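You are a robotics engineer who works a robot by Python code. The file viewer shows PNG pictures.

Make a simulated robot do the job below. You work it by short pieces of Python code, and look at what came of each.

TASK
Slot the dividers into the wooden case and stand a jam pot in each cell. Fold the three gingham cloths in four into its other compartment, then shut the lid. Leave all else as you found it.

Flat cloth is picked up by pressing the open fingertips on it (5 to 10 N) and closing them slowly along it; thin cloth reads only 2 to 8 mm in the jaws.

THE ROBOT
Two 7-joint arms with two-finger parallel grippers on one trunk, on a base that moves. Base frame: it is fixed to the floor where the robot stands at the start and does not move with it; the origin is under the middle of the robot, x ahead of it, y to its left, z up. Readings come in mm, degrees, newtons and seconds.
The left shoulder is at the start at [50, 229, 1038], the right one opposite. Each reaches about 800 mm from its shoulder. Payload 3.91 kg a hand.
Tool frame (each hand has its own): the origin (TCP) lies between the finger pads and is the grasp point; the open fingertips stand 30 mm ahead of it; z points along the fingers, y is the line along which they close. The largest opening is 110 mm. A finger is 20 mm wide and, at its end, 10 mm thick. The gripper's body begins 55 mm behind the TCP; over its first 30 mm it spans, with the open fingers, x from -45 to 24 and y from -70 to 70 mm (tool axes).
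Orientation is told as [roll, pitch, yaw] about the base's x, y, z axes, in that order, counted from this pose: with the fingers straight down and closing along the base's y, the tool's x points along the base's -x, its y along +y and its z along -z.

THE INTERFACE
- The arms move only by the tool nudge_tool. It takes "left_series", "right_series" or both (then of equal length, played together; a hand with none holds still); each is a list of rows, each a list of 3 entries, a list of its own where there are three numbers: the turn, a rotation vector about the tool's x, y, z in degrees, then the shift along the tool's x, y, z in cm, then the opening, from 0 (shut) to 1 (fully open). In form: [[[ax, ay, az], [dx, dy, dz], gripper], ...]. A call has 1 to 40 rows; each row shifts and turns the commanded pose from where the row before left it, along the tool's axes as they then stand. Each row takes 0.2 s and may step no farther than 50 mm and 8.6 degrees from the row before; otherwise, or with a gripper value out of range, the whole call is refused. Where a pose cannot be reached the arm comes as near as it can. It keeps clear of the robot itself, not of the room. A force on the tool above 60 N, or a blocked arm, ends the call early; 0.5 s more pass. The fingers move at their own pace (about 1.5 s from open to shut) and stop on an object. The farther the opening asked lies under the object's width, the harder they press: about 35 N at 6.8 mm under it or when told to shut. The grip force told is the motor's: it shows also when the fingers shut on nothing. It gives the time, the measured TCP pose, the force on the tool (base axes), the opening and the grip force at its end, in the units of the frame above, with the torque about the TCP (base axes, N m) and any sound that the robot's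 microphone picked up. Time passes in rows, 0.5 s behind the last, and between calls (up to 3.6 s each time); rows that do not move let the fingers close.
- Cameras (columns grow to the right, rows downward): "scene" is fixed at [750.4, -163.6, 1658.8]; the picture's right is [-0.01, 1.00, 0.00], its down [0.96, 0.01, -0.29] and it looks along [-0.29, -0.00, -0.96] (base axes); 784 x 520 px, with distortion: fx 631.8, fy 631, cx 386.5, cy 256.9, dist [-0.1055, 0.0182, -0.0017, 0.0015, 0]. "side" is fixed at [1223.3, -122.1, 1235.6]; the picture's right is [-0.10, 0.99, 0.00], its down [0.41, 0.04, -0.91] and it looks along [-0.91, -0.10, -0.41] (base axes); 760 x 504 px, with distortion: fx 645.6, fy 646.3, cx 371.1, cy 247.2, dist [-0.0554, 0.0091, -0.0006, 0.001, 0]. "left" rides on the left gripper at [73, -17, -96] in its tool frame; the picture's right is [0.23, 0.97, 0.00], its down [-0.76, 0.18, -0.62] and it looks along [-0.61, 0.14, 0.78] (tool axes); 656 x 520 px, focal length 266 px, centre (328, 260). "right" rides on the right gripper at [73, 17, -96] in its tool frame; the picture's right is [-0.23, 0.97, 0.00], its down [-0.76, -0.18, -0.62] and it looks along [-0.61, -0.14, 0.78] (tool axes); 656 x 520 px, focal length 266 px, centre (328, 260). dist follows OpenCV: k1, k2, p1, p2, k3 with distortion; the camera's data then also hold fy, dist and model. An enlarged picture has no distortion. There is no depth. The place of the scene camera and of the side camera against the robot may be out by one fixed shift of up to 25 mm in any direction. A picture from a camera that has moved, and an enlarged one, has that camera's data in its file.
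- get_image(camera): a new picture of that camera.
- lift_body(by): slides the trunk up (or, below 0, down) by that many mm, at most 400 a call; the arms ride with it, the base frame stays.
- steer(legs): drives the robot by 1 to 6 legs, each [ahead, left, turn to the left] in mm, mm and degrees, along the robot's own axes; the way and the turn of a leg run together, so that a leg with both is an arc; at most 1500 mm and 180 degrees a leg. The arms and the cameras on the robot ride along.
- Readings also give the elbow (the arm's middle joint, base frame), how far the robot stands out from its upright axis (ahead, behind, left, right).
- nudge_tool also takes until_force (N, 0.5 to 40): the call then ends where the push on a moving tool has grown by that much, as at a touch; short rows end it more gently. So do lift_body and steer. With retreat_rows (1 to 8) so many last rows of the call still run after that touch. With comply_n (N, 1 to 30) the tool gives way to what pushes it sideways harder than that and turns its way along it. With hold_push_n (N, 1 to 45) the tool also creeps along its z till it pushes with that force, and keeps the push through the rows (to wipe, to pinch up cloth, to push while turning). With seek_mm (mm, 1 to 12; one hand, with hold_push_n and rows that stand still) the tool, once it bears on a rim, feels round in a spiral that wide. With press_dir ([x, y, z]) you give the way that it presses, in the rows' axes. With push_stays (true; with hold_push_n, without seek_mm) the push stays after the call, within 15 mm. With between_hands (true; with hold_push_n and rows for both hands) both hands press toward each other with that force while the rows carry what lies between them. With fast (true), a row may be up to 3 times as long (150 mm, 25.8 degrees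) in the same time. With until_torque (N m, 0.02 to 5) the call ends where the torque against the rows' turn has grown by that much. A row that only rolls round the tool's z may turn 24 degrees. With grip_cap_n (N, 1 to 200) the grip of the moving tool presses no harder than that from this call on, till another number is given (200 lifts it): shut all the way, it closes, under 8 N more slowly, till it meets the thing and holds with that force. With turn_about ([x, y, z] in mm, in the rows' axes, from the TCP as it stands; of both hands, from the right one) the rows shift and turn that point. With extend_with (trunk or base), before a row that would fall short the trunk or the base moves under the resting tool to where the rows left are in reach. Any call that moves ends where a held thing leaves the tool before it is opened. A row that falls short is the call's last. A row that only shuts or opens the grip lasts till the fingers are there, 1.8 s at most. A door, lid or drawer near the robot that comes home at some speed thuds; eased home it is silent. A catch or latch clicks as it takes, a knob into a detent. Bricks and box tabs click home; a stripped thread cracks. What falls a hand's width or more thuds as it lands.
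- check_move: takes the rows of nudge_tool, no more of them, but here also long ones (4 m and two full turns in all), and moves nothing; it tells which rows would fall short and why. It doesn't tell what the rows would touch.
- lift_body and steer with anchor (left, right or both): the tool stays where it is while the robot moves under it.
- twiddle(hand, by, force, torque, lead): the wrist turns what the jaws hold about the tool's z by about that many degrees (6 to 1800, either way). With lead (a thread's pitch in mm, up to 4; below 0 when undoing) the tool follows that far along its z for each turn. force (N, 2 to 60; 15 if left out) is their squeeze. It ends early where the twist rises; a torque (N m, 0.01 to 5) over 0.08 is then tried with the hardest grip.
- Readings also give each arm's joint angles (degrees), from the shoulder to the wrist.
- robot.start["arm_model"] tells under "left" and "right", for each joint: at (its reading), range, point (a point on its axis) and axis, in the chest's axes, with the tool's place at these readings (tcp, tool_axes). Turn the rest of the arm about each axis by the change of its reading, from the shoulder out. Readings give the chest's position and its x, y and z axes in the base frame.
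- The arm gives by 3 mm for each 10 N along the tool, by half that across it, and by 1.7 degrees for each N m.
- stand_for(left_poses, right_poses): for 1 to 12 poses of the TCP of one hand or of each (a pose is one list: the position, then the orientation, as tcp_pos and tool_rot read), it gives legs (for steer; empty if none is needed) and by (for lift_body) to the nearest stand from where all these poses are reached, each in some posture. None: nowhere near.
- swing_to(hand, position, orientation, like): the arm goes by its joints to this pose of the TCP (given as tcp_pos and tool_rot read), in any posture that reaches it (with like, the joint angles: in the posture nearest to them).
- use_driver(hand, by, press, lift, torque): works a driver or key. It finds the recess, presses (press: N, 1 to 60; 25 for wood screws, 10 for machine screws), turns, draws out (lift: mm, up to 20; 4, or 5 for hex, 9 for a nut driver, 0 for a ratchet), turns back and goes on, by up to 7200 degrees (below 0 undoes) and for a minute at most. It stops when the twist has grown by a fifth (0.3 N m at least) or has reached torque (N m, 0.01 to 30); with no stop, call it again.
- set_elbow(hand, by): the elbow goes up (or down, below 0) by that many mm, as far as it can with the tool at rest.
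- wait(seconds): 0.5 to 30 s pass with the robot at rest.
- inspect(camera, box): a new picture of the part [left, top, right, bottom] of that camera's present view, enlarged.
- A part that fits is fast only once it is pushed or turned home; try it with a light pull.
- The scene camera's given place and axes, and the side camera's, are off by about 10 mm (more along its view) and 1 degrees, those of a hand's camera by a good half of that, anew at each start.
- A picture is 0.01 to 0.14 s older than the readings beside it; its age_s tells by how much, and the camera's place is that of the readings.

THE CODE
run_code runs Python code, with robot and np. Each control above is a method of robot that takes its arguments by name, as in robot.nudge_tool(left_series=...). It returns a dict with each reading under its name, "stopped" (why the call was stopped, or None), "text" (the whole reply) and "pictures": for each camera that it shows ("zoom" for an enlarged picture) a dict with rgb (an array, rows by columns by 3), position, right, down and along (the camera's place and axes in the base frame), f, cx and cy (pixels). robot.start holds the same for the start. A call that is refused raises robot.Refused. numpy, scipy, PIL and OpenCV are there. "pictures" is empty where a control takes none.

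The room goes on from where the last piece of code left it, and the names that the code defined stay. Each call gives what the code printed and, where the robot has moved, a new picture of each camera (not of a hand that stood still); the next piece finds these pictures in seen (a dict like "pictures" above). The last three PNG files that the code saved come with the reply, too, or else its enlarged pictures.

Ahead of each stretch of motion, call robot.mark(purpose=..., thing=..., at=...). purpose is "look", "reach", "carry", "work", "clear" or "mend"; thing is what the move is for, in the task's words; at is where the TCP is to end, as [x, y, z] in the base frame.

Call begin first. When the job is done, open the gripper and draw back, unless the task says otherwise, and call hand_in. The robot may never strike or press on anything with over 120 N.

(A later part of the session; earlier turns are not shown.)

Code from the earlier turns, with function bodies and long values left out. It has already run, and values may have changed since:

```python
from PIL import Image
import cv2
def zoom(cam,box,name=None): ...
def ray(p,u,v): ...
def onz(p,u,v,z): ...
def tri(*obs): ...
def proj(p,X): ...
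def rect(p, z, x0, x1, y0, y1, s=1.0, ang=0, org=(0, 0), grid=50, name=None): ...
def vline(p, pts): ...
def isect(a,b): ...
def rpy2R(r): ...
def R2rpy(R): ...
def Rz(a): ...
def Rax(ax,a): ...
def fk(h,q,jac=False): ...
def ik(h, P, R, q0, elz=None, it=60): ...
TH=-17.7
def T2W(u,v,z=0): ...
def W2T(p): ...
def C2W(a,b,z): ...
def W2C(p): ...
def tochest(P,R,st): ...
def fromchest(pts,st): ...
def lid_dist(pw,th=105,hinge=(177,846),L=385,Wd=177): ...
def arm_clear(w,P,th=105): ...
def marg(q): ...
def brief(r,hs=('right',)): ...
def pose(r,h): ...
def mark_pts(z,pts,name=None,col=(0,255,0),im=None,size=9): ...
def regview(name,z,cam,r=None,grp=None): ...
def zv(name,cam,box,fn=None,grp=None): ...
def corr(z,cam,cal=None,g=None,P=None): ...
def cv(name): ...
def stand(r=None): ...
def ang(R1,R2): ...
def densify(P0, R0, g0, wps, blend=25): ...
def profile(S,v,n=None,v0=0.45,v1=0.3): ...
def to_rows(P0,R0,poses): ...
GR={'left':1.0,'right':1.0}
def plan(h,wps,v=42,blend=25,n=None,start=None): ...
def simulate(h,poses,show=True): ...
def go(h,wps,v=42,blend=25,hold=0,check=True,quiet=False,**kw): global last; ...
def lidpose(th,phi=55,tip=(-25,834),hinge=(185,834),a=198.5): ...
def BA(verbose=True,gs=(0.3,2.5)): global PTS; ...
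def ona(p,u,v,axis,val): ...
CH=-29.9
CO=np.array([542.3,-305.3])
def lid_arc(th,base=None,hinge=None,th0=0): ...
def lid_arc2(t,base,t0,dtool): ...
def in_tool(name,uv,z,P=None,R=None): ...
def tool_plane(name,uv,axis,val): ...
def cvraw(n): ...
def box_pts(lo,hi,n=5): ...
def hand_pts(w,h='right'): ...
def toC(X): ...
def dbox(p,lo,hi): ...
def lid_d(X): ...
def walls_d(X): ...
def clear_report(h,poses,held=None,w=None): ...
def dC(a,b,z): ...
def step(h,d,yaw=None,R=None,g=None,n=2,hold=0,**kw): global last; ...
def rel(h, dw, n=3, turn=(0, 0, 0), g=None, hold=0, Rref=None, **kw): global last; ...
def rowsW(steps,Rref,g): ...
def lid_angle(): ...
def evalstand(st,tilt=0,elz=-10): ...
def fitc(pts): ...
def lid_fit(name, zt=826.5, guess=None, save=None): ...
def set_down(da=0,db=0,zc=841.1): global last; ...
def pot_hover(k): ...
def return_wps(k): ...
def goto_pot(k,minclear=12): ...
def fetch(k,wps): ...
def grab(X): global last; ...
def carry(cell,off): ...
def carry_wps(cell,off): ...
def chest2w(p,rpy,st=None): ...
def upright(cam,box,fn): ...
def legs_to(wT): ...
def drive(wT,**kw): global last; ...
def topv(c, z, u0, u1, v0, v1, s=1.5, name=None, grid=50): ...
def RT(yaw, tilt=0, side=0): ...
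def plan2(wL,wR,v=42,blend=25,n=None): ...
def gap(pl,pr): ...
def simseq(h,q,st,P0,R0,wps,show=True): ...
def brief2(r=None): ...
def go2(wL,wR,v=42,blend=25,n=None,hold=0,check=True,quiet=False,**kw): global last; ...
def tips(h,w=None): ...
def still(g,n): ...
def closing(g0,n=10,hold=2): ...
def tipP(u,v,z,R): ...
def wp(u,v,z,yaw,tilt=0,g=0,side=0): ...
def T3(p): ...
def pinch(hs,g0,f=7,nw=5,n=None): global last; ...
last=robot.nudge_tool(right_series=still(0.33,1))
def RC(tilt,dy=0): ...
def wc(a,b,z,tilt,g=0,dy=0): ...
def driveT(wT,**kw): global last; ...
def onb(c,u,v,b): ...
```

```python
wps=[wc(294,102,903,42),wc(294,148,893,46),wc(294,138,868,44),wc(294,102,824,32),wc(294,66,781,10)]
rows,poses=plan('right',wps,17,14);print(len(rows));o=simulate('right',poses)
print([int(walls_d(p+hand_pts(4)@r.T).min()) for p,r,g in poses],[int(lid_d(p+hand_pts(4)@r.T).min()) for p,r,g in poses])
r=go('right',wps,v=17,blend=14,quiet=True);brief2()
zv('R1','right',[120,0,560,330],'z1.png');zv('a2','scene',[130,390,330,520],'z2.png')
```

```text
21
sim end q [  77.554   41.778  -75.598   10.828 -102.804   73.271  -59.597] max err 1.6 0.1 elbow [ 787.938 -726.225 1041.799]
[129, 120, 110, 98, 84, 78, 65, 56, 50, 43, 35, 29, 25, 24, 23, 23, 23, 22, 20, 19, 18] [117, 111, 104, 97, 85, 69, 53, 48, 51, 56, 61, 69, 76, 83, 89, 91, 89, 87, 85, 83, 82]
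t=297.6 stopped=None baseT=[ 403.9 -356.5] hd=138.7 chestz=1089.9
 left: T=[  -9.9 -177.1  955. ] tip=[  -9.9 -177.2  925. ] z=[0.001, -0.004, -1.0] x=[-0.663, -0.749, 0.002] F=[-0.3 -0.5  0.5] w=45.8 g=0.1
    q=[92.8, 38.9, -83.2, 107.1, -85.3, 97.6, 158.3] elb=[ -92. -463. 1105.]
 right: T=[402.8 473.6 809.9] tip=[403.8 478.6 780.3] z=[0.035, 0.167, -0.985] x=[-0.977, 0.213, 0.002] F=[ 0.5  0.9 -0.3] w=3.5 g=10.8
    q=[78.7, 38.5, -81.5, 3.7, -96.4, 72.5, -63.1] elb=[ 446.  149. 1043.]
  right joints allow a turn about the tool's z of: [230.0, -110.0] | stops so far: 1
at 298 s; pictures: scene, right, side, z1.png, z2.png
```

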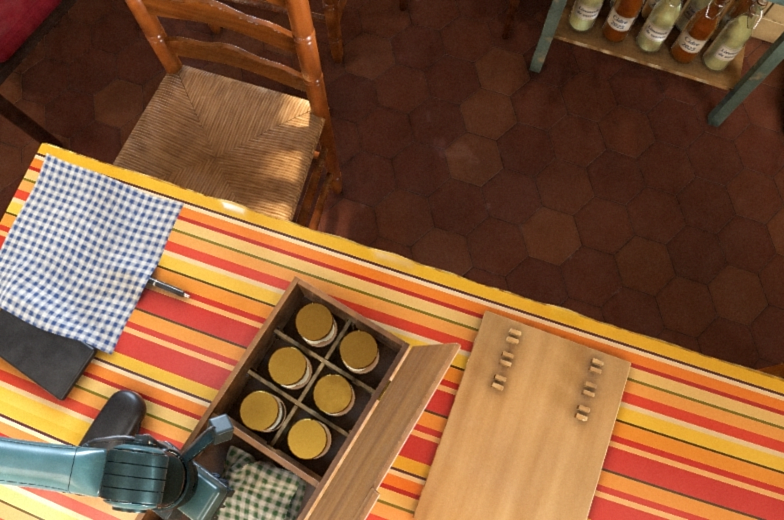

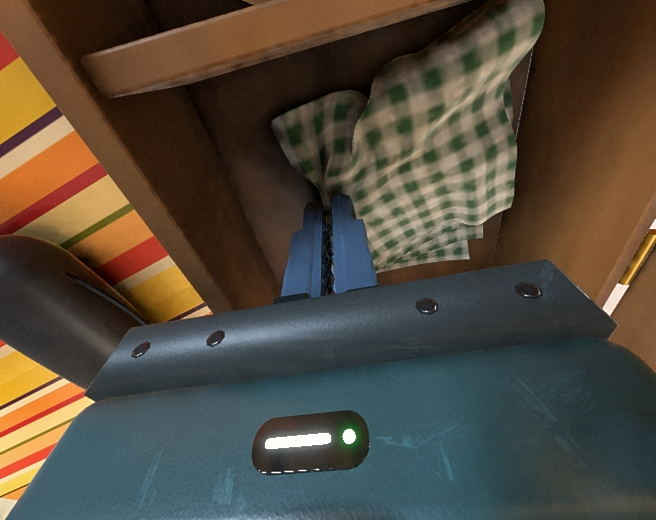

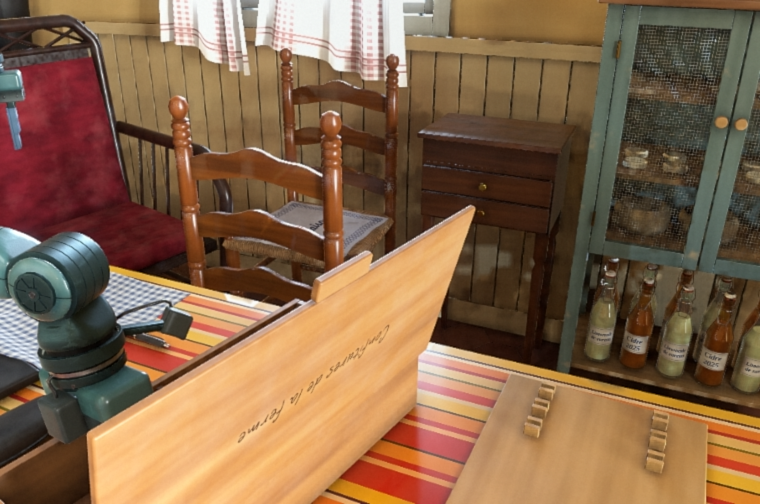

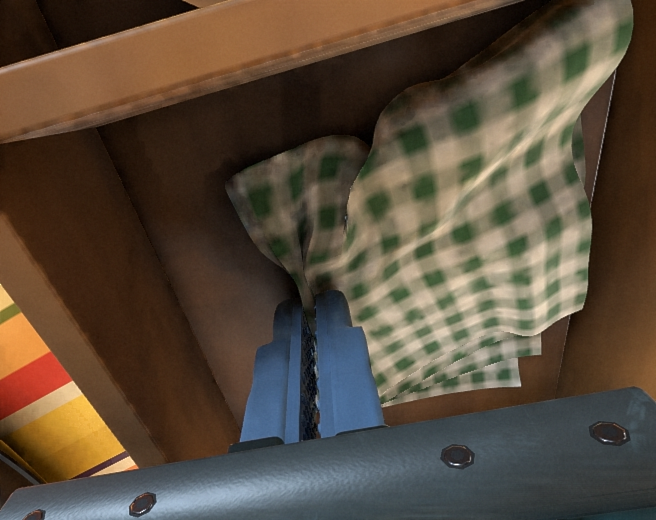

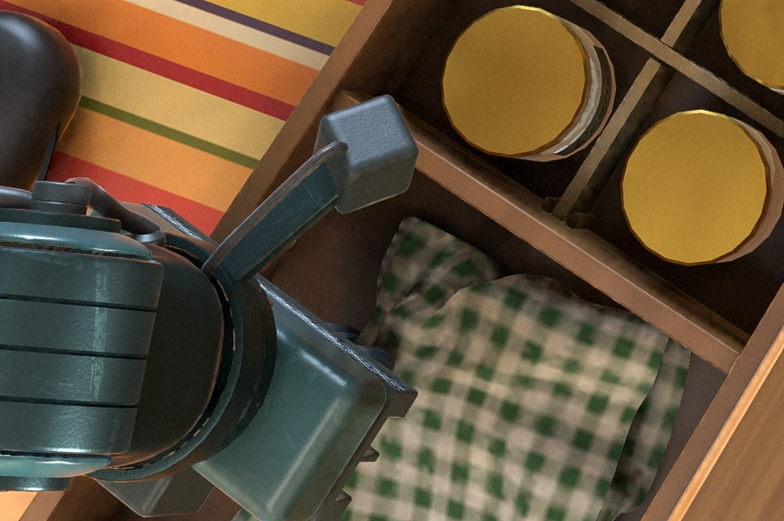

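```python
robot.mark(purpose='clear',thing='the green gingham cloth',at=[float(x) for x in wc(300,70,900,18)[0]])
last=robot.nudge_tool(right_series=still(0.24,1));GR['right']=0.24
r=go('right',[wc(294,64,845,13,0.24),wc(298,66,900,18,0.3)],v=28,quiet=True);brief2()
zv('R1','right',[120,0,520,330],'z1.png');zv('a2','scene',[130,390,330,520],'z2.png')
def topc(c,z,a0,a1,b0,b1,s=3,name=None,grid=25):
    As=np.arange(a0,a1,1/s);Bs=np.arange(b1,b0,-1/s);B,A=np.meshgrid(Bs,As,indexing='ij');Rc=Rz(CH)[:2,:2]
    X=np.stack([CO[0]+Rc[0,0]*A+Rc[0,1]*B,CO[1]+Rc[1,0]*A+Rc[1,1]*B,np.full_like(A,z)],-1).reshape(-1,3)
    uv=proj(c,X);uv[(X-np.array(c['position']))@np.array(c['along'])<=1]=-10
    im=np.ascontiguousarray(cv2.remap(c['rgb'],uv[:,0].reshape(A.shape).astype(np.float32),uv[:,1].reshape(A.shape).astype(np.float32),cv2.INTER_CUBIC))
    im=np.ascontiguousarray(np.clip(255*(im/255.)**0.75,0,255).astype(np.uint8))
    for a in np.arange(np.ceil(a0/grid)*grid,a1,grid):
        cv2.putText(im,str(int(a)),(int((a-a0)*s)-12,12),0,0.4,(255,255,255),1)
        for b in np.arange(np.ceil(b0/grid)*grid,b1,grid): cv2.drawMarker(im,(int((a-a0)*s),int((b1-b)*s)),(255,0,255),cv2.MARKER_CROSS,5,1)
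    for b in np.arange(np.ceil(b0/grid)*grid,b1,grid): cv2.putText(im,str(int(b)),(2,int((b1-b)*s)+4),0,0.4,(255,255,255),1)
    if name: Image.fromarray(im).save(name)
    return im
topc(cv('R1'),772,195,415,-5,205,3.2,'m1.png');
```

```text
t=300.3 stopped=None baseT=[ 403.9 -356.4] hd=138.7 chestz=1088.8
 left: T=[ -10.  -177.3  955.1] tip=[  -9.9 -177.4  925.1] z=[0.001, -0.004, -1.0] x=[-0.661, -0.75, 0.002] F=[ 0.2 -0.6  0.1] w=45.8 g=0.2
    q=[92.9, 38.9, -83.2, 107.1, -85.1, 97.7, 158.3] elb=[ -92. -463. 1104.]
 right: T=[407.6 472.6 928.8] tip=[409.4 481.7 900.3] z=[0.059, 0.303, -0.951] x=[-0.977, 0.213, 0.007] F=[0.1 0.8 0. ] w=33.2 g=0.1
    q=[86.8, 58.8, -78.0, 45.7, -110.8, 83.1, -42.3] elb=[ 553.  159. 1083.]
  right joints allow a turn about the tool's z of: [220.0, -130.0] | stops so far: 1
at 300 s; pictures: scene, right, side, z1.png, z2.png, m1.png
```

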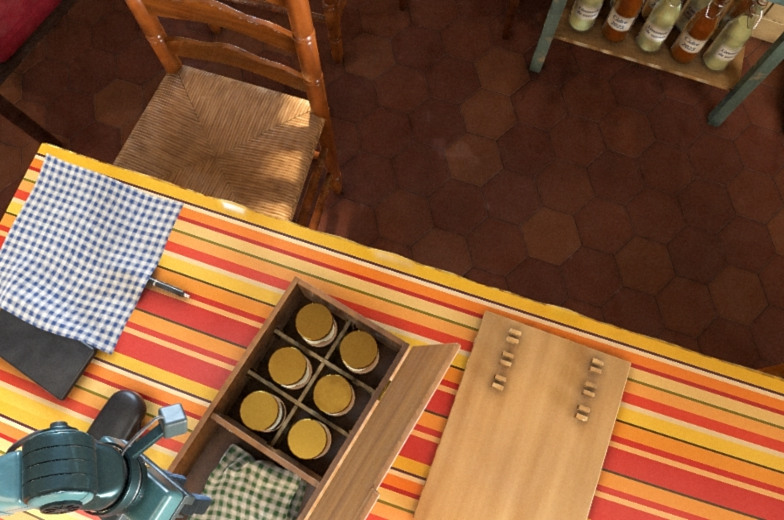

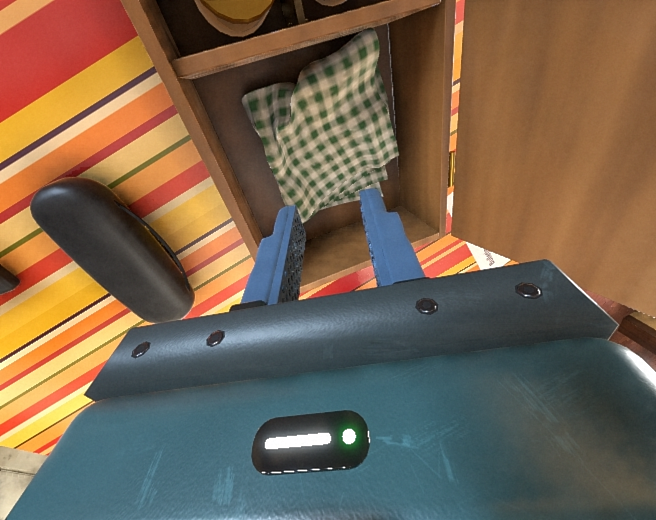

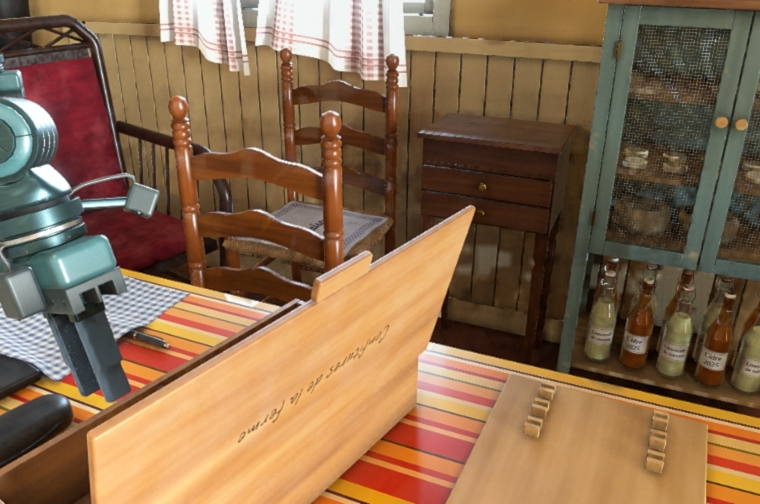

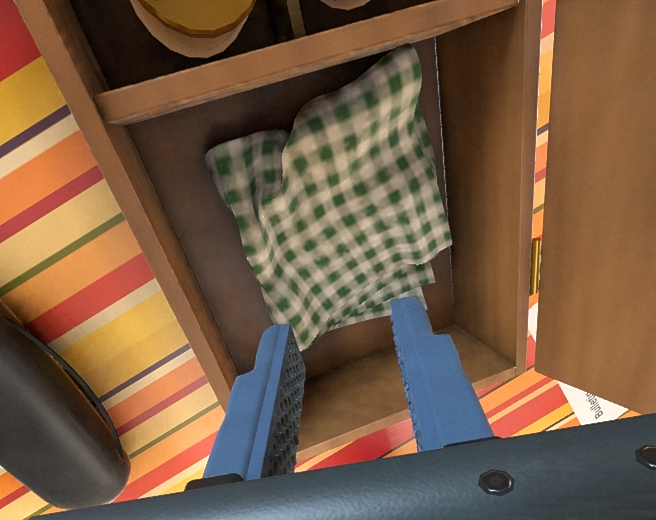

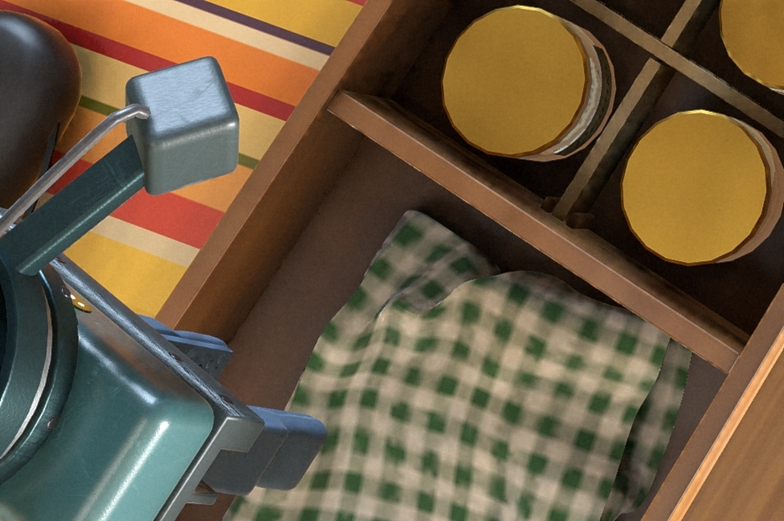

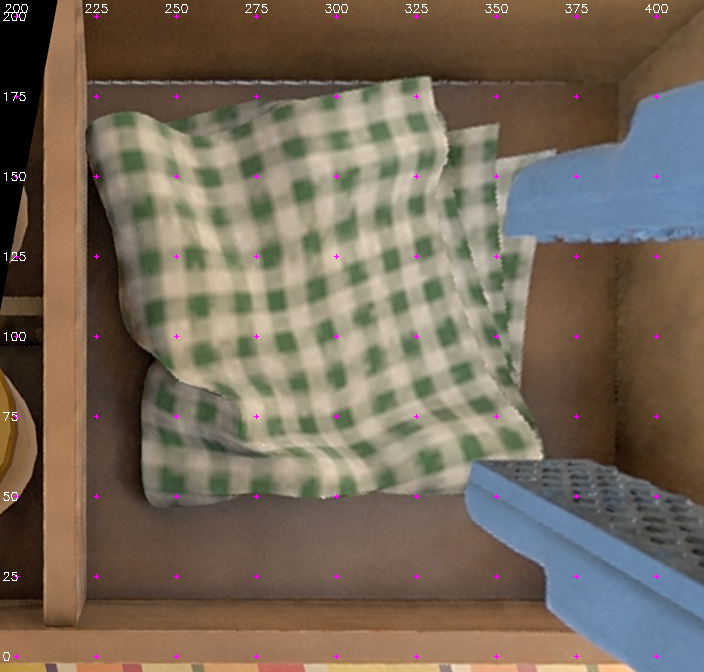

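```python
def bright(z,fn,g=0.65): Image.fromarray(np.clip(255*(z['rgb']/255.)**g,0,255).astype(np.uint8)).save(fn)
bright(zv('R2','right',[290,120,420,230]),'z1.png');bright(zv('R3','right',[230,15,420,165]),'z2.png');bright(zv('a3','scene',[200,430,320,520]),'z3.png')
```

```text
at 300 s; pictures: z1.png, z2.png, z3.png
```

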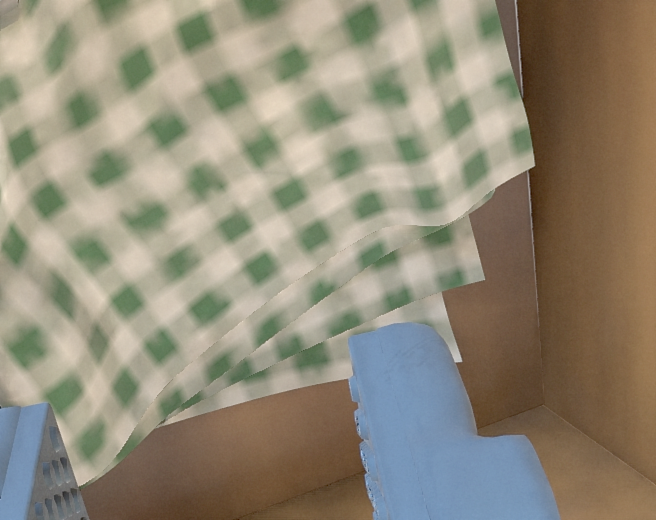

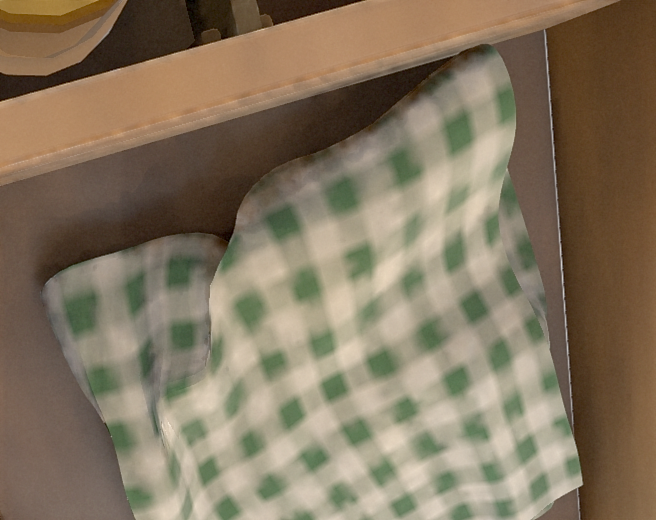

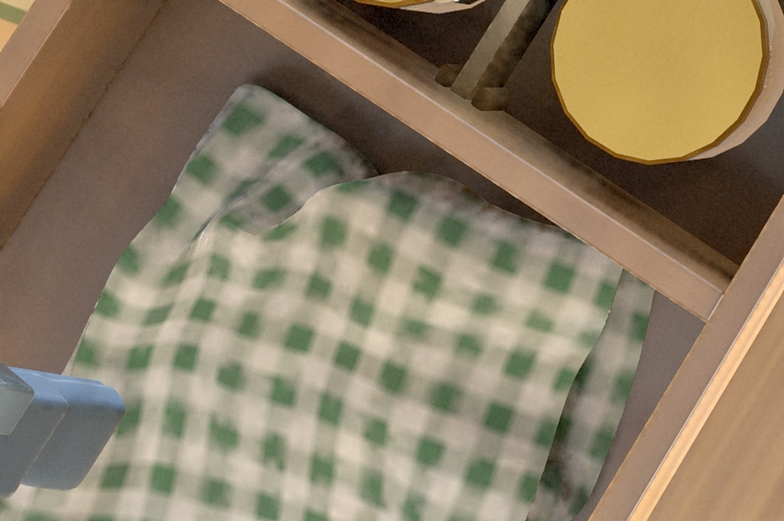

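```python
zv('L1','left',[300,0,656,300],'z1.png');zv('D1','side',[140,30,430,300],'z2.png');zv('S1','scene',[90,0,380,260],'z3.png')
```

```text
at 300 s; pictures: z1.png, z2.png, z3.png
```

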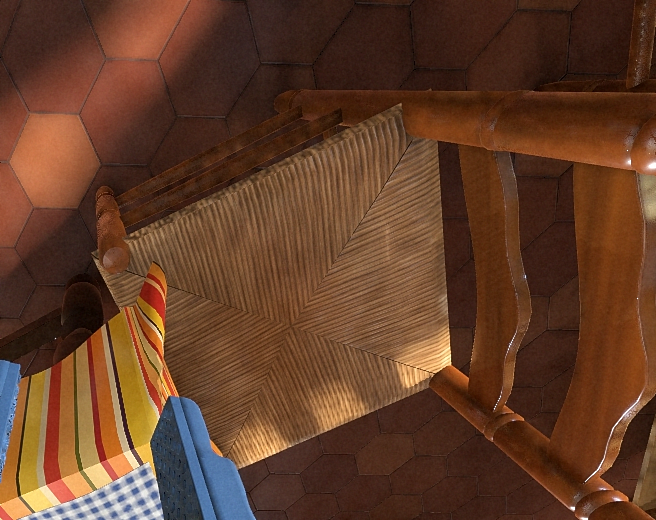

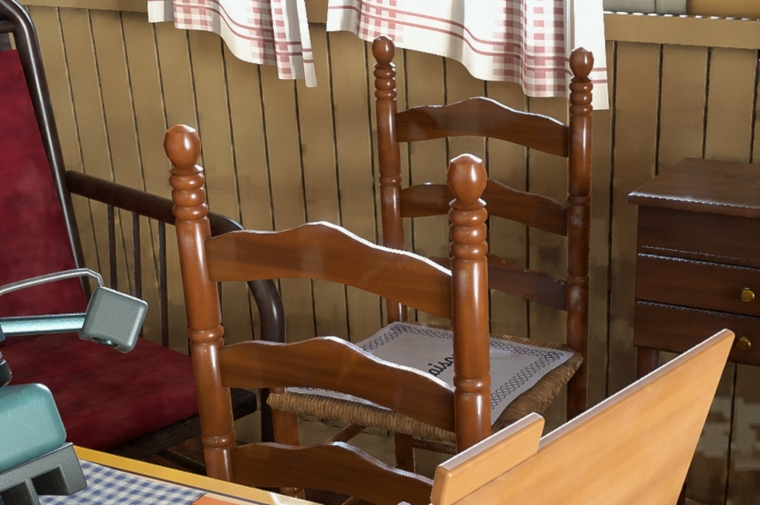

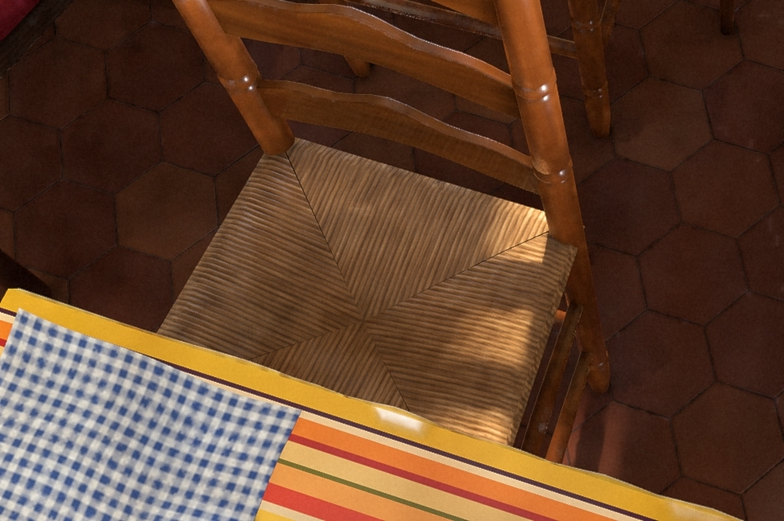

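```python
for nm,o in (('post R ring low',[('D1',218,440),('S1',240,85),('L1',490,120)]),('post R seat',[('S1',287,155),('L1',413,138)]),('post L seat',[('S1',549,232),('L1',433,383)])):
    X,e=tri(*[(cv(n),u,v) for n,u,v in o]);print(nm,T3(X),e)
def onu(c,u,v,uu):
    o,d=ray(c,u,v);o2=np.r_[W2T(o),o[2]];d2=np.r_[W2T(o+d),(o+d)[2]]-o2;return o2+d2*(uu-o2[0])/d2[0]
print(onu(cv('D1'),182,127,-380),onu(cv('D1'),466,156,-380))
print('front post',T3(onz(cv('L1'),115,258,470)))
for u0 in (190,230):
    b=T2W(u0,-354);st=(b[0],b[1],90+TH,1088);print('---',u0)
    P,R=pose(last,'left');Pc,Rc=tochest(P,R,stand());
    simseq('left',last['left_joint angles'],st,fromchest(Pc[None],st)[0],Rz(st[2])@Rc,[wp(48,20,860,270),wp(48,20,760,270),wp(48,110,860,270,-10),wp(48,215,780,270,-25)])
    simseq('right',[87,30,-85,99,-91,94,120],st,*wp(275,55,900,-235)[:2],[wp(270,20,860,-270),wp(270,20,760,-270),wp(270,110,860,-270,-10),wp(270,215,790,-270,-25)])
```

```text
post R ring low [-348.7  -60.3  559.5] [11.0, 7.4, 7.4]
post R seat [-343.7  -43.4  432.9] [1.0, 1.0]
post L seat [-335.3  290.1  450.5] [2.2, 2.2]
[-380.     -74.52   953.184] [-380.     290.584  953.24 ]
front post [ -0.7 -96.1 470. ]
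--- 190
left [ 48.  20. 890.] [ 86.  44. -87. 121. -92.  91. 167.] err 0.0 elbow [-240.  -67. 1074.]
left [ 48.  20. 790.] [  76.   43.  -95.  117. -106.   82.  166.] err 0.0 elbow [-235.  -70. 1028.]
left [ 48. 115. 890.] [ 87.  33. -88.  90. -84.  96. 147.] err 0.0 elbow [-191.  -34. 1074.]
left [ 48. 228. 807.] [ 80.  -5. -93.   5. -84. 104. 101.] err 14.3 elbow [  10.   -2. 1036.]
right [270.  20. 890.] [  70.   30.  -70.  115. -101.  105.  168.] err 6.1 elbow [558. -41. 999.]
right [270.  20. 790.] [  59.   30.  -76.  112. -116.   98.  167.] err 0.0 elbow [557. -64. 948.]
right [270. 115. 890.] [ 73.  21. -68.  85. -99. 109. 152.] err 0.0 elbow [ 511.  -18. 1009.]
right [270. 228. 817.] [  80.   -9.  -75.   10. -100.  103.  109.] err 14.2 elbow [ 352.   -5. 1040.]
--- 230
left [ 48.  20. 890.] [ 86.  52. -87. 123. -92.  91. 161.] err 0.0 elbow [-229.  -96. 1074.]
left [ 48.  20. 790.] [  75.   50.  -95.  119. -106.   81.  160.] err 0.0 elbow [-224.  -97. 1032.]
left [ 48. 115. 890.] [ 87.  39. -87.  91. -85.  97. 143.] err 0.0 elbow [-178.  -50. 1074.]
left [ 48. 228. 807.] [ 80.  -0. -94.   9. -83. 103.  99.] err 6.5 elbow [  22.    1. 1035.]
right [270.  20. 890.] [  69.   22.  -69.  111. -103.  107.  170.] err 8.0 elbow [559. -27. 990.]
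right [270.  20. 790.] [  52.   20.  -68.  108. -123.  105.  166.] err 5.4 elbow [550. -65. 911.]
right [270. 115. 890.] [  70.   12.  -62.   81. -105.  113.  153.] err 0.0 elbow [508. -13. 990.]
right [270. 228. 817.] [  79.  -11.  -70.   13. -105.  102.  114.] err 20.1 elbow [ 382.   -8. 1037.]
at 300 s; pictures: none, as the robot has not moved
```

```python
u0=207
b=T2W(u0,-358);st=(b[0],b[1],90+TH,1088)
P,R=pose(last,'left');Pc,Rc=tochest(P,R,stand());print('left after drive',T3(fromchest(Pc[None],st)[0]))
simseq('right',[87,30,-85,99,-91,94,120],st,*wp(275,55,900,-235)[:2],[wp(268,14,840,-255),wp(268,14,760,-255),wp(270,110,845,-270,-5),wp(272,210,787,-280,-14)])
robot.mark(purpose='reach',thing='the blue gingham cloth',at=[float(x) for x in T2W(268,14,790)])
r=go('right',[wp(372,330,925,-140,10,0.26),wp(280,60,900,-228,0,0.235)],v=42,blend=60,quiet=True)
if r is not None and not r['stopped']: driveT([(u0,-358,90)],anchor='right')
```

```text
left after drive [ 66.2  71.3 954.3]
right [268.  14. 870.] [ 83.  28. -88. 114. -96.  91. 161.] err 0.0 elbow [ 566.  -28. 1055.]
right [268.  14. 790.] [  76.   28.  -95.  111. -106.   84.  160.] err 0.0 elbow [ 563.  -34. 1016.]
right [270. 113. 875.] [ 84.  22. -86.  88. -91.  93. 155.] err 0.0 elbow [ 534.  -15. 1059.]
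right [272. 217. 816.] [ 81.  -2. -88.  29. -89.  95. 131.] err 0.0 elbow [ 407.   -3. 1039.]
[[ 82. 186. -49.]]
t=311.8 stopped=None baseT=[ 210.4 -361.2] hd=90.5 chestz=1087.3
 left: T=[ 67.5  70.9 955.4] tip=[ 67.5  70.8 925.4] z=[-0.002, -0.003, -1.0] x=[-1.0, -0.0, 0.002] F=[-0.2  0.   0.1] w=45.8 g=0.1
    q=[93.0, 38.9, -83.1, 107.0, -85.0, 97.9, 158.3] elb=[-200.  -57. 1103.]
 right: T=[281.3  59.5 930.7] tip=[281.4  59.5 900.7] z=[0.004, -0.001, -1.0] x=[0.742, 0.67, 0.002] F=[ 0.8 -0.2  0. ] w=27.3 g=0.1
    q=[84.7, 27.9, -77.7, 105.8, -91.8, 100.9, 125.5] elb=[ 565.  -23. 1066.]
  stops so far: 1
at 312 s; pictures: scene, right, left, side
```

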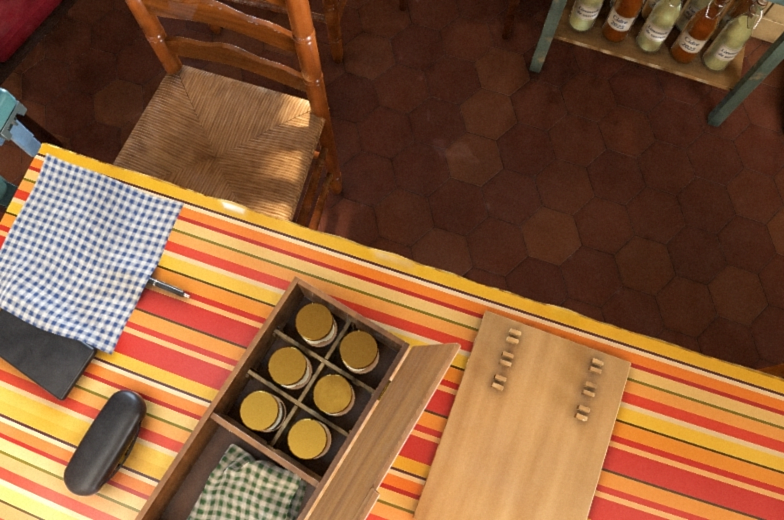

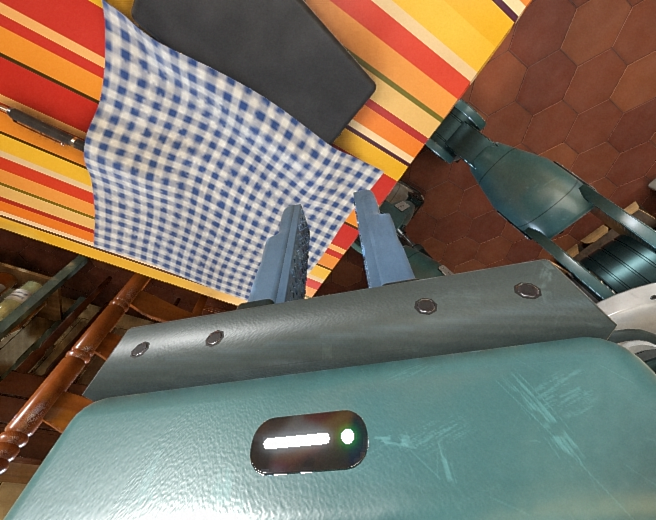

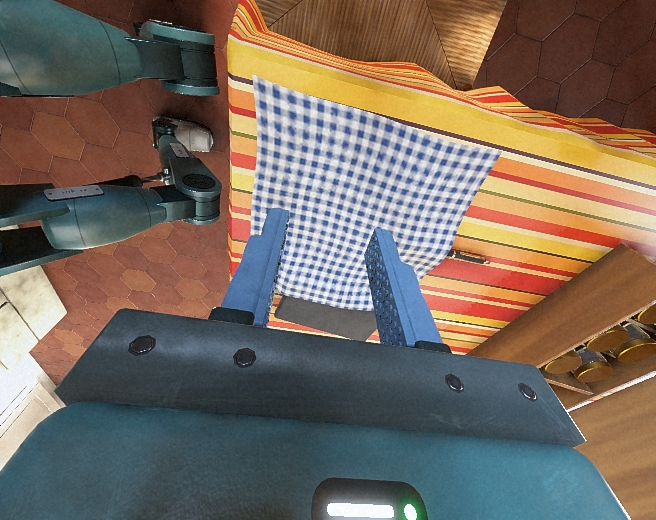

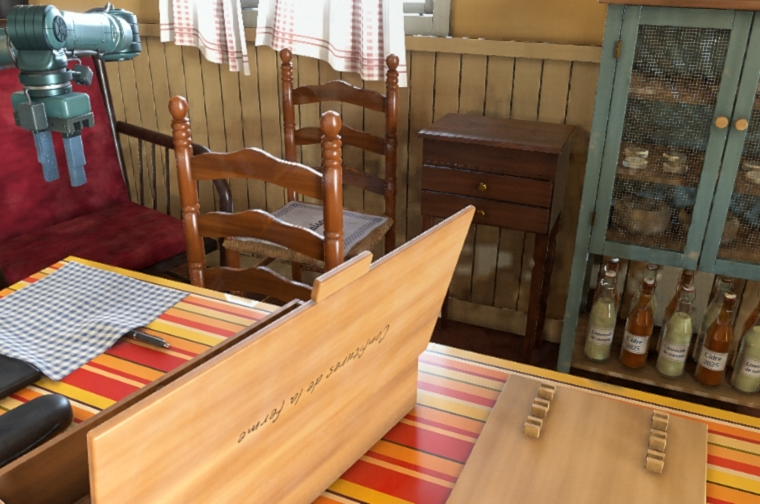

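```python
zv('R1','right',[60,0,420,310]);zv('L1','left',[220,50,520,330]);zv('S1','scene',[0,130,220,370])
a=topv(cv('R1'),761,0,330,-40,340,1.7);b=topv(cv('L1'),761,0,330,-40,340,1.7)
Image.fromarray(np.hstack([b,a])).save('m1.png');topv(cv('S1'),761,0,330,-40,340,1.7,'m2.png');
```

```text
at 312 s; pictures: m1.png, m2.png
```

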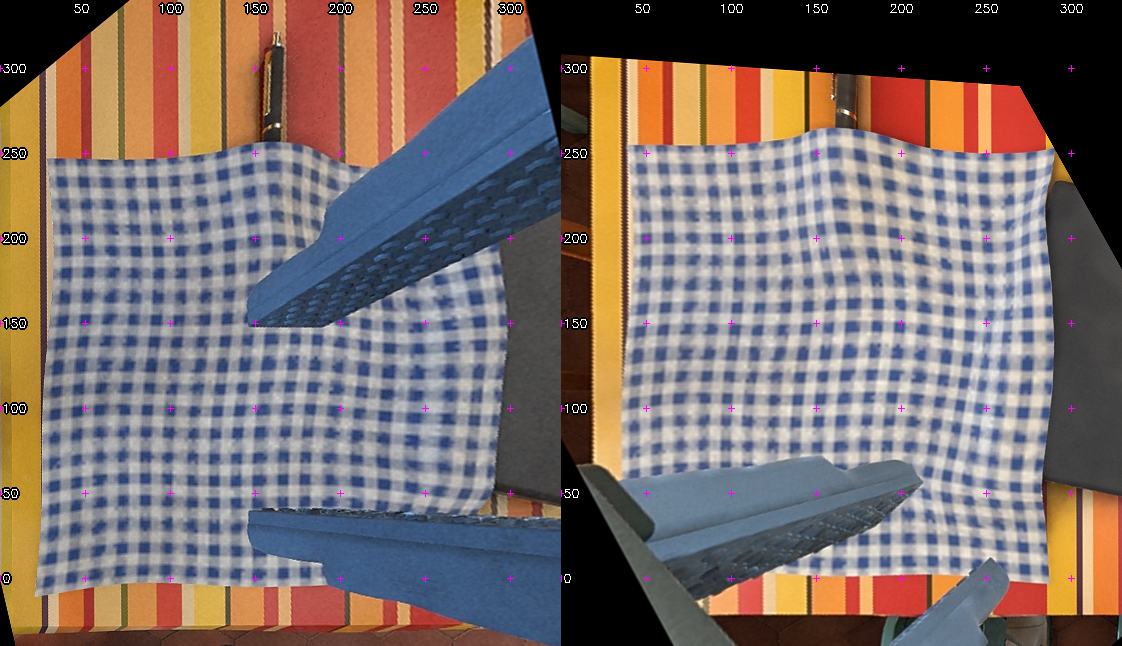

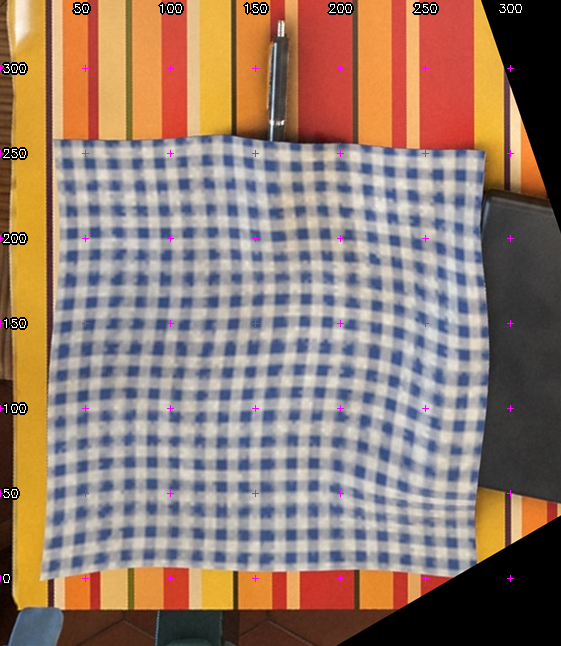

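```python
G1=0.235
r=go2([wp(39,11.5,785,260,0,G1)],[wp(268,17.5,787,-260,0,G1)],v=34)
def foot(h,z=760.5):
    P,R=pose(last,h);w=last[h+'_grip_width'];P=P.copy();P[2]=z+30
    return np.array([P+R@[x,s*(w/2+y),30] for s in(-1,1) for x in(-9,9) for y in (0,10)])
ims=[]
for h in ('left','right'):
    zv('t'+h,h,[220,90,440,265]);ims.append(mark_pts(cv('t'+h),foot(h),col=(255,0,0)))
Image.fromarray(np.hstack(ims)).save('m2.png')
```

```text
t=313.5 stopped=None baseT=[ 210.4 -361.2] hd=90.5 chestz=1087.3
 left: T=[ 39.8  11.4 814.3] tip=[ 39.8  11.4 784.3] z=[-0.0, -0.002, -1.0] x=[-0.985, 0.172, 0.0] F=[-0.3 -0.4  0.3] w=25.5 g=0.0
    q=[77.3, 48.3, -92.1, 120.6, -103.1, 84.5, 152.9] elb=[-239.  -95. 1038.]
 right: T=[268.7  17.6 816.7] tip=[268.7  17.5 786.7] z=[0.001, -0.003, -1.0] x=[0.985, 0.172, 0.0] F=[ 0.7 -0.1  0.1] w=27.3 g=0.1
    q=[71.7, 27.9, -85.2, 111.8, -106.2, 92.3, 163.3] elb=[ 565.  -36. 1000.]
  left joints allow a turn about the tool's z of: [320.0, -20.0] | right joints allow a turn about the tool's z of: [10.0, -340.0] | stops so far: 1
at 314 s; pictures: scene, right, left, side, m2.png
```

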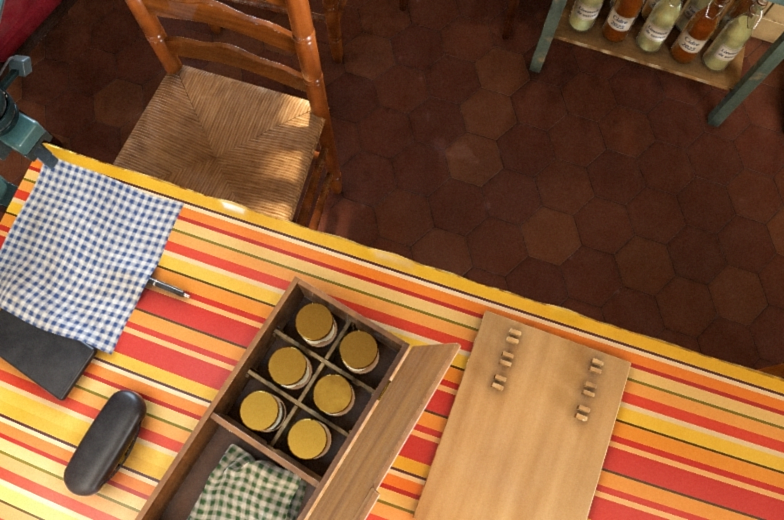

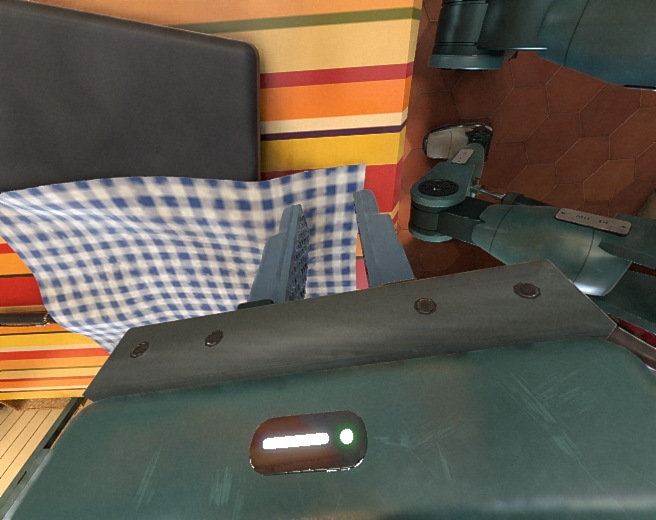

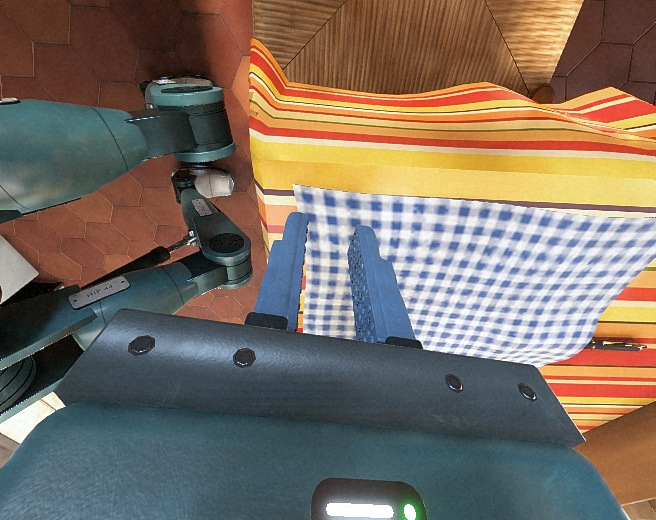

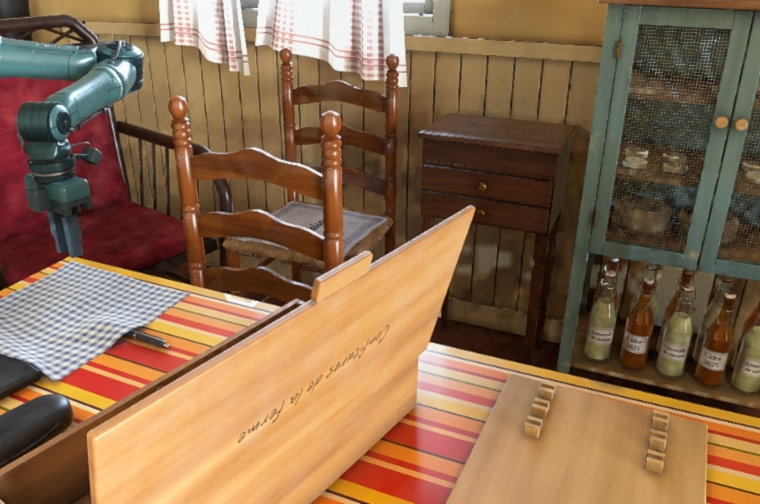

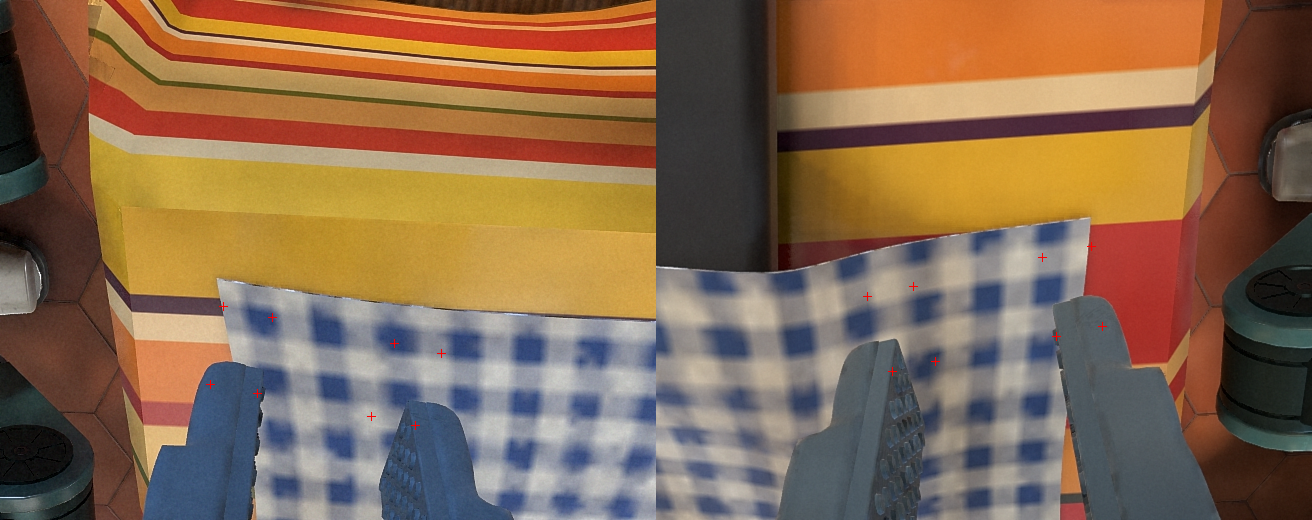

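```python
r=go2([wp(39.5,11.5,762,260,0,G1)],[wp(268.5,19.5,764.5,-260,0,G1)],v=24,quiet=True)
robot.mark(purpose='work',thing='the blue gingham cloth',at=[float(x) for x in T2W(272,215,817)])
if r is not None and not r['stopped']: pinch(['left','right'],G1,6.5,nw=5)
ims=[]
for h in ('left','right'):
    ims.append(zv('t'+h,h,[230,110,430,270])['rgb'])
Image.fromarray(np.hstack(ims)).save('m2.png');zv('S1','scene',[0,130,220,370]);topv(cv('S1'),761,0,330,-40,340,1.7,'m1.png');
```

```text
t=321.9 stopped=None baseT=[ 210.4 -361.1] hd=90.5 chestz=1087.1
 left: T=[ 39.8  11.3 789.6] tip=[ 39.8  11.6 759.6] z=[-0.002, 0.007, -1.0] x=[-0.985, 0.174, 0.003] F=[-1.3 -1.2  6.7] w=0.7 g=1.8
    q=[75.7, 47.8, -95.0, 119.4, -106.6, 81.3, 153.0] elb=[-238.  -95. 1030.]
 right: T=[267.4  19.9 790.6] tip=[267.3  20.3 760.6] z=[-0.002, 0.01, -1.0] x=[0.985, 0.174, -0.0] F=[0.7 0.3 6.5] w=2.1 g=8.1
    q=[69.3, 27.6, -87.2, 110.2, -110.1, 89.7, 162.5] elb=[563. -40. 988.]
  left joints allow a turn about the tool's z of: [330.0, -20.0] | right joints allow a turn about the tool's z of: [10.0, -340.0] | stops so far: 1
at 322 s; pictures: scene, right, left, side, m2.png, m1.png
```

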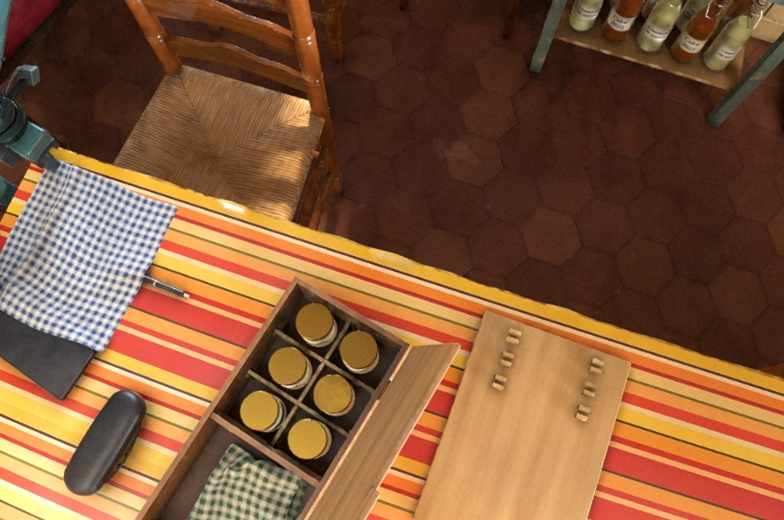

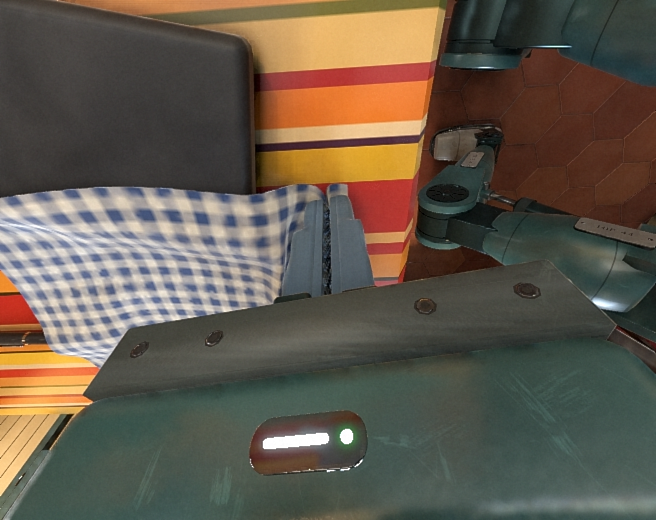

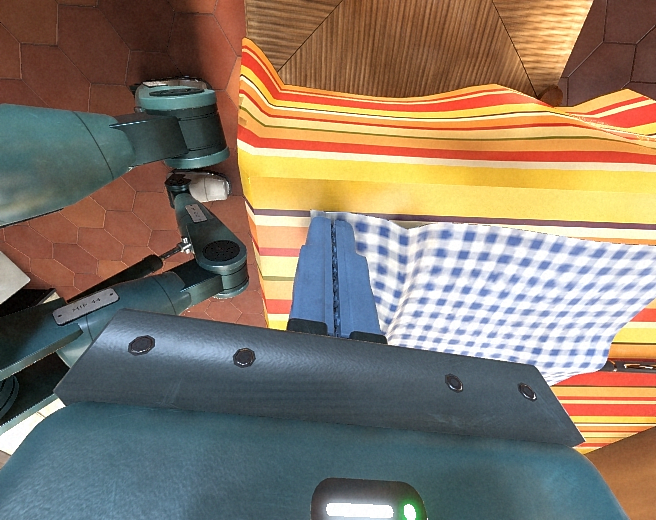

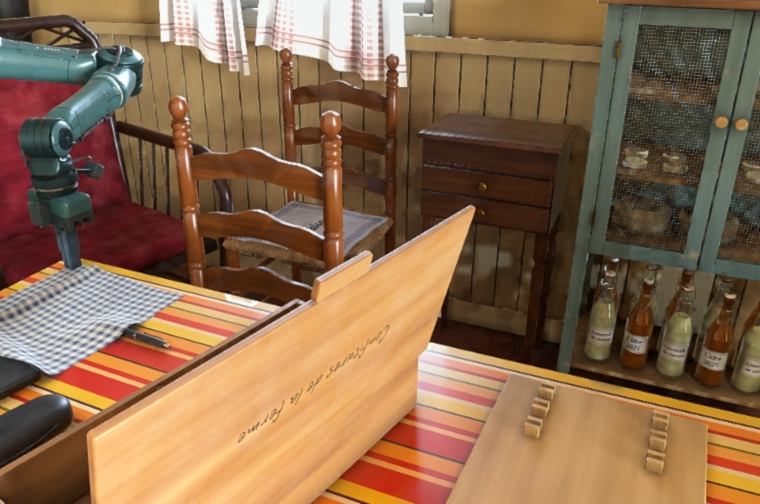

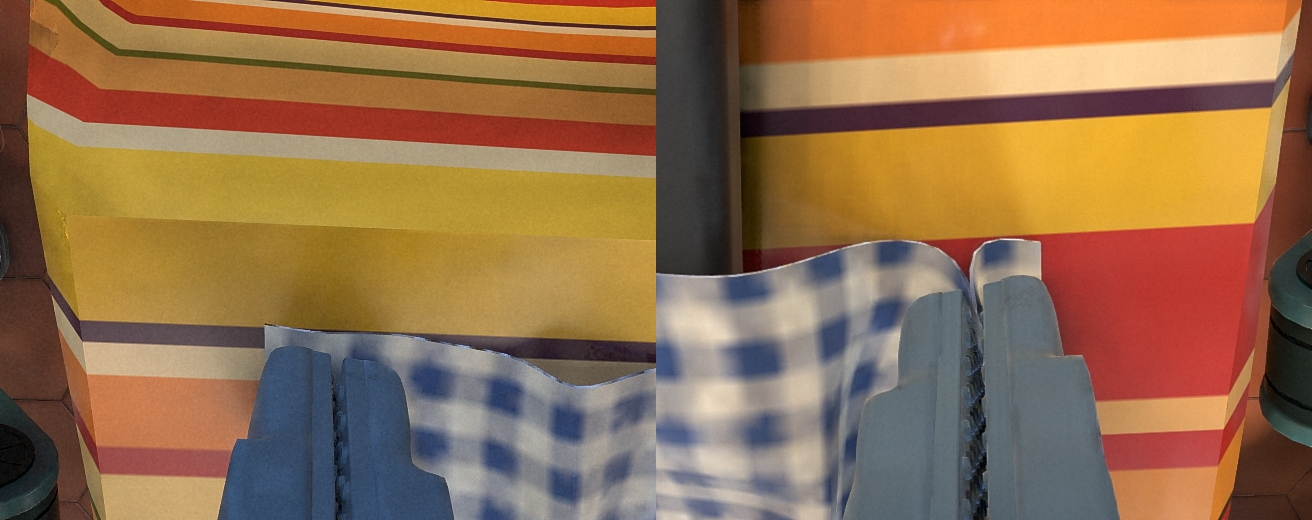

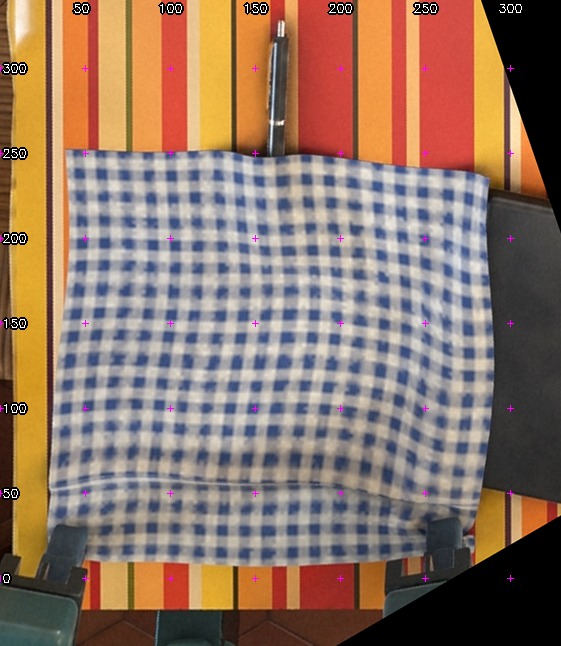

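```python
robot.mark(purpose='mend',thing="the blue gingham cloth's left corner",at=[float(x) for x in T2W(42,26,790)])
r=go('left',[wp(40,13,768,260,0,0.02),wp(42,24,778,262,0,0.37)],v=8,blend=4,hold=1,quiet=True);brief2()
zv('tl','left',[240,120,480,310]);mark_pts(cv('tl'),foot('left',759.5),'m2.png',col=(255,0,0));zv('S1','scene',[0,130,220,370]);topv(cv('S1'),761,0,330,-40,340,1.7,'m1.png');zv('D1','side',[0,220,200,380],'z1.png');
```

```text
t=323.4 stopped=None baseT=[ 210.4 -361.2] hd=90.5 chestz=1087.1
 left: T=[ 40.9  24.  805.6] tip=[ 41.   23.9 775.6] z=[0.001, -0.004, -1.0] x=[-0.99, 0.143, -0.002] F=[-0.5 -0.3  0.3] w=40.6 g=0.1
    q=[77.3, 47.0, -93.1, 117.3, -103.3, 83.1, 152.8] elb=[-234.  -90. 1036.]
 right: T=[267.4  20.  790.6] tip=[267.3  20.3 760.6] z=[-0.002, 0.01, -1.0] x=[0.985, 0.174, -0.0] F=[ 0.9 -0.3  6.8] w=2.1 g=8.2
    q=[69.3, 27.6, -87.2, 110.2, -110.1, 89.7, 162.5] elb=[563. -40. 988.]
  left joints allow a turn about the tool's z of: [320.0, -20.0] | stops so far: 1
at 323 s; pictures: scene, left, side, m2.png, m1.png, z1.png
```

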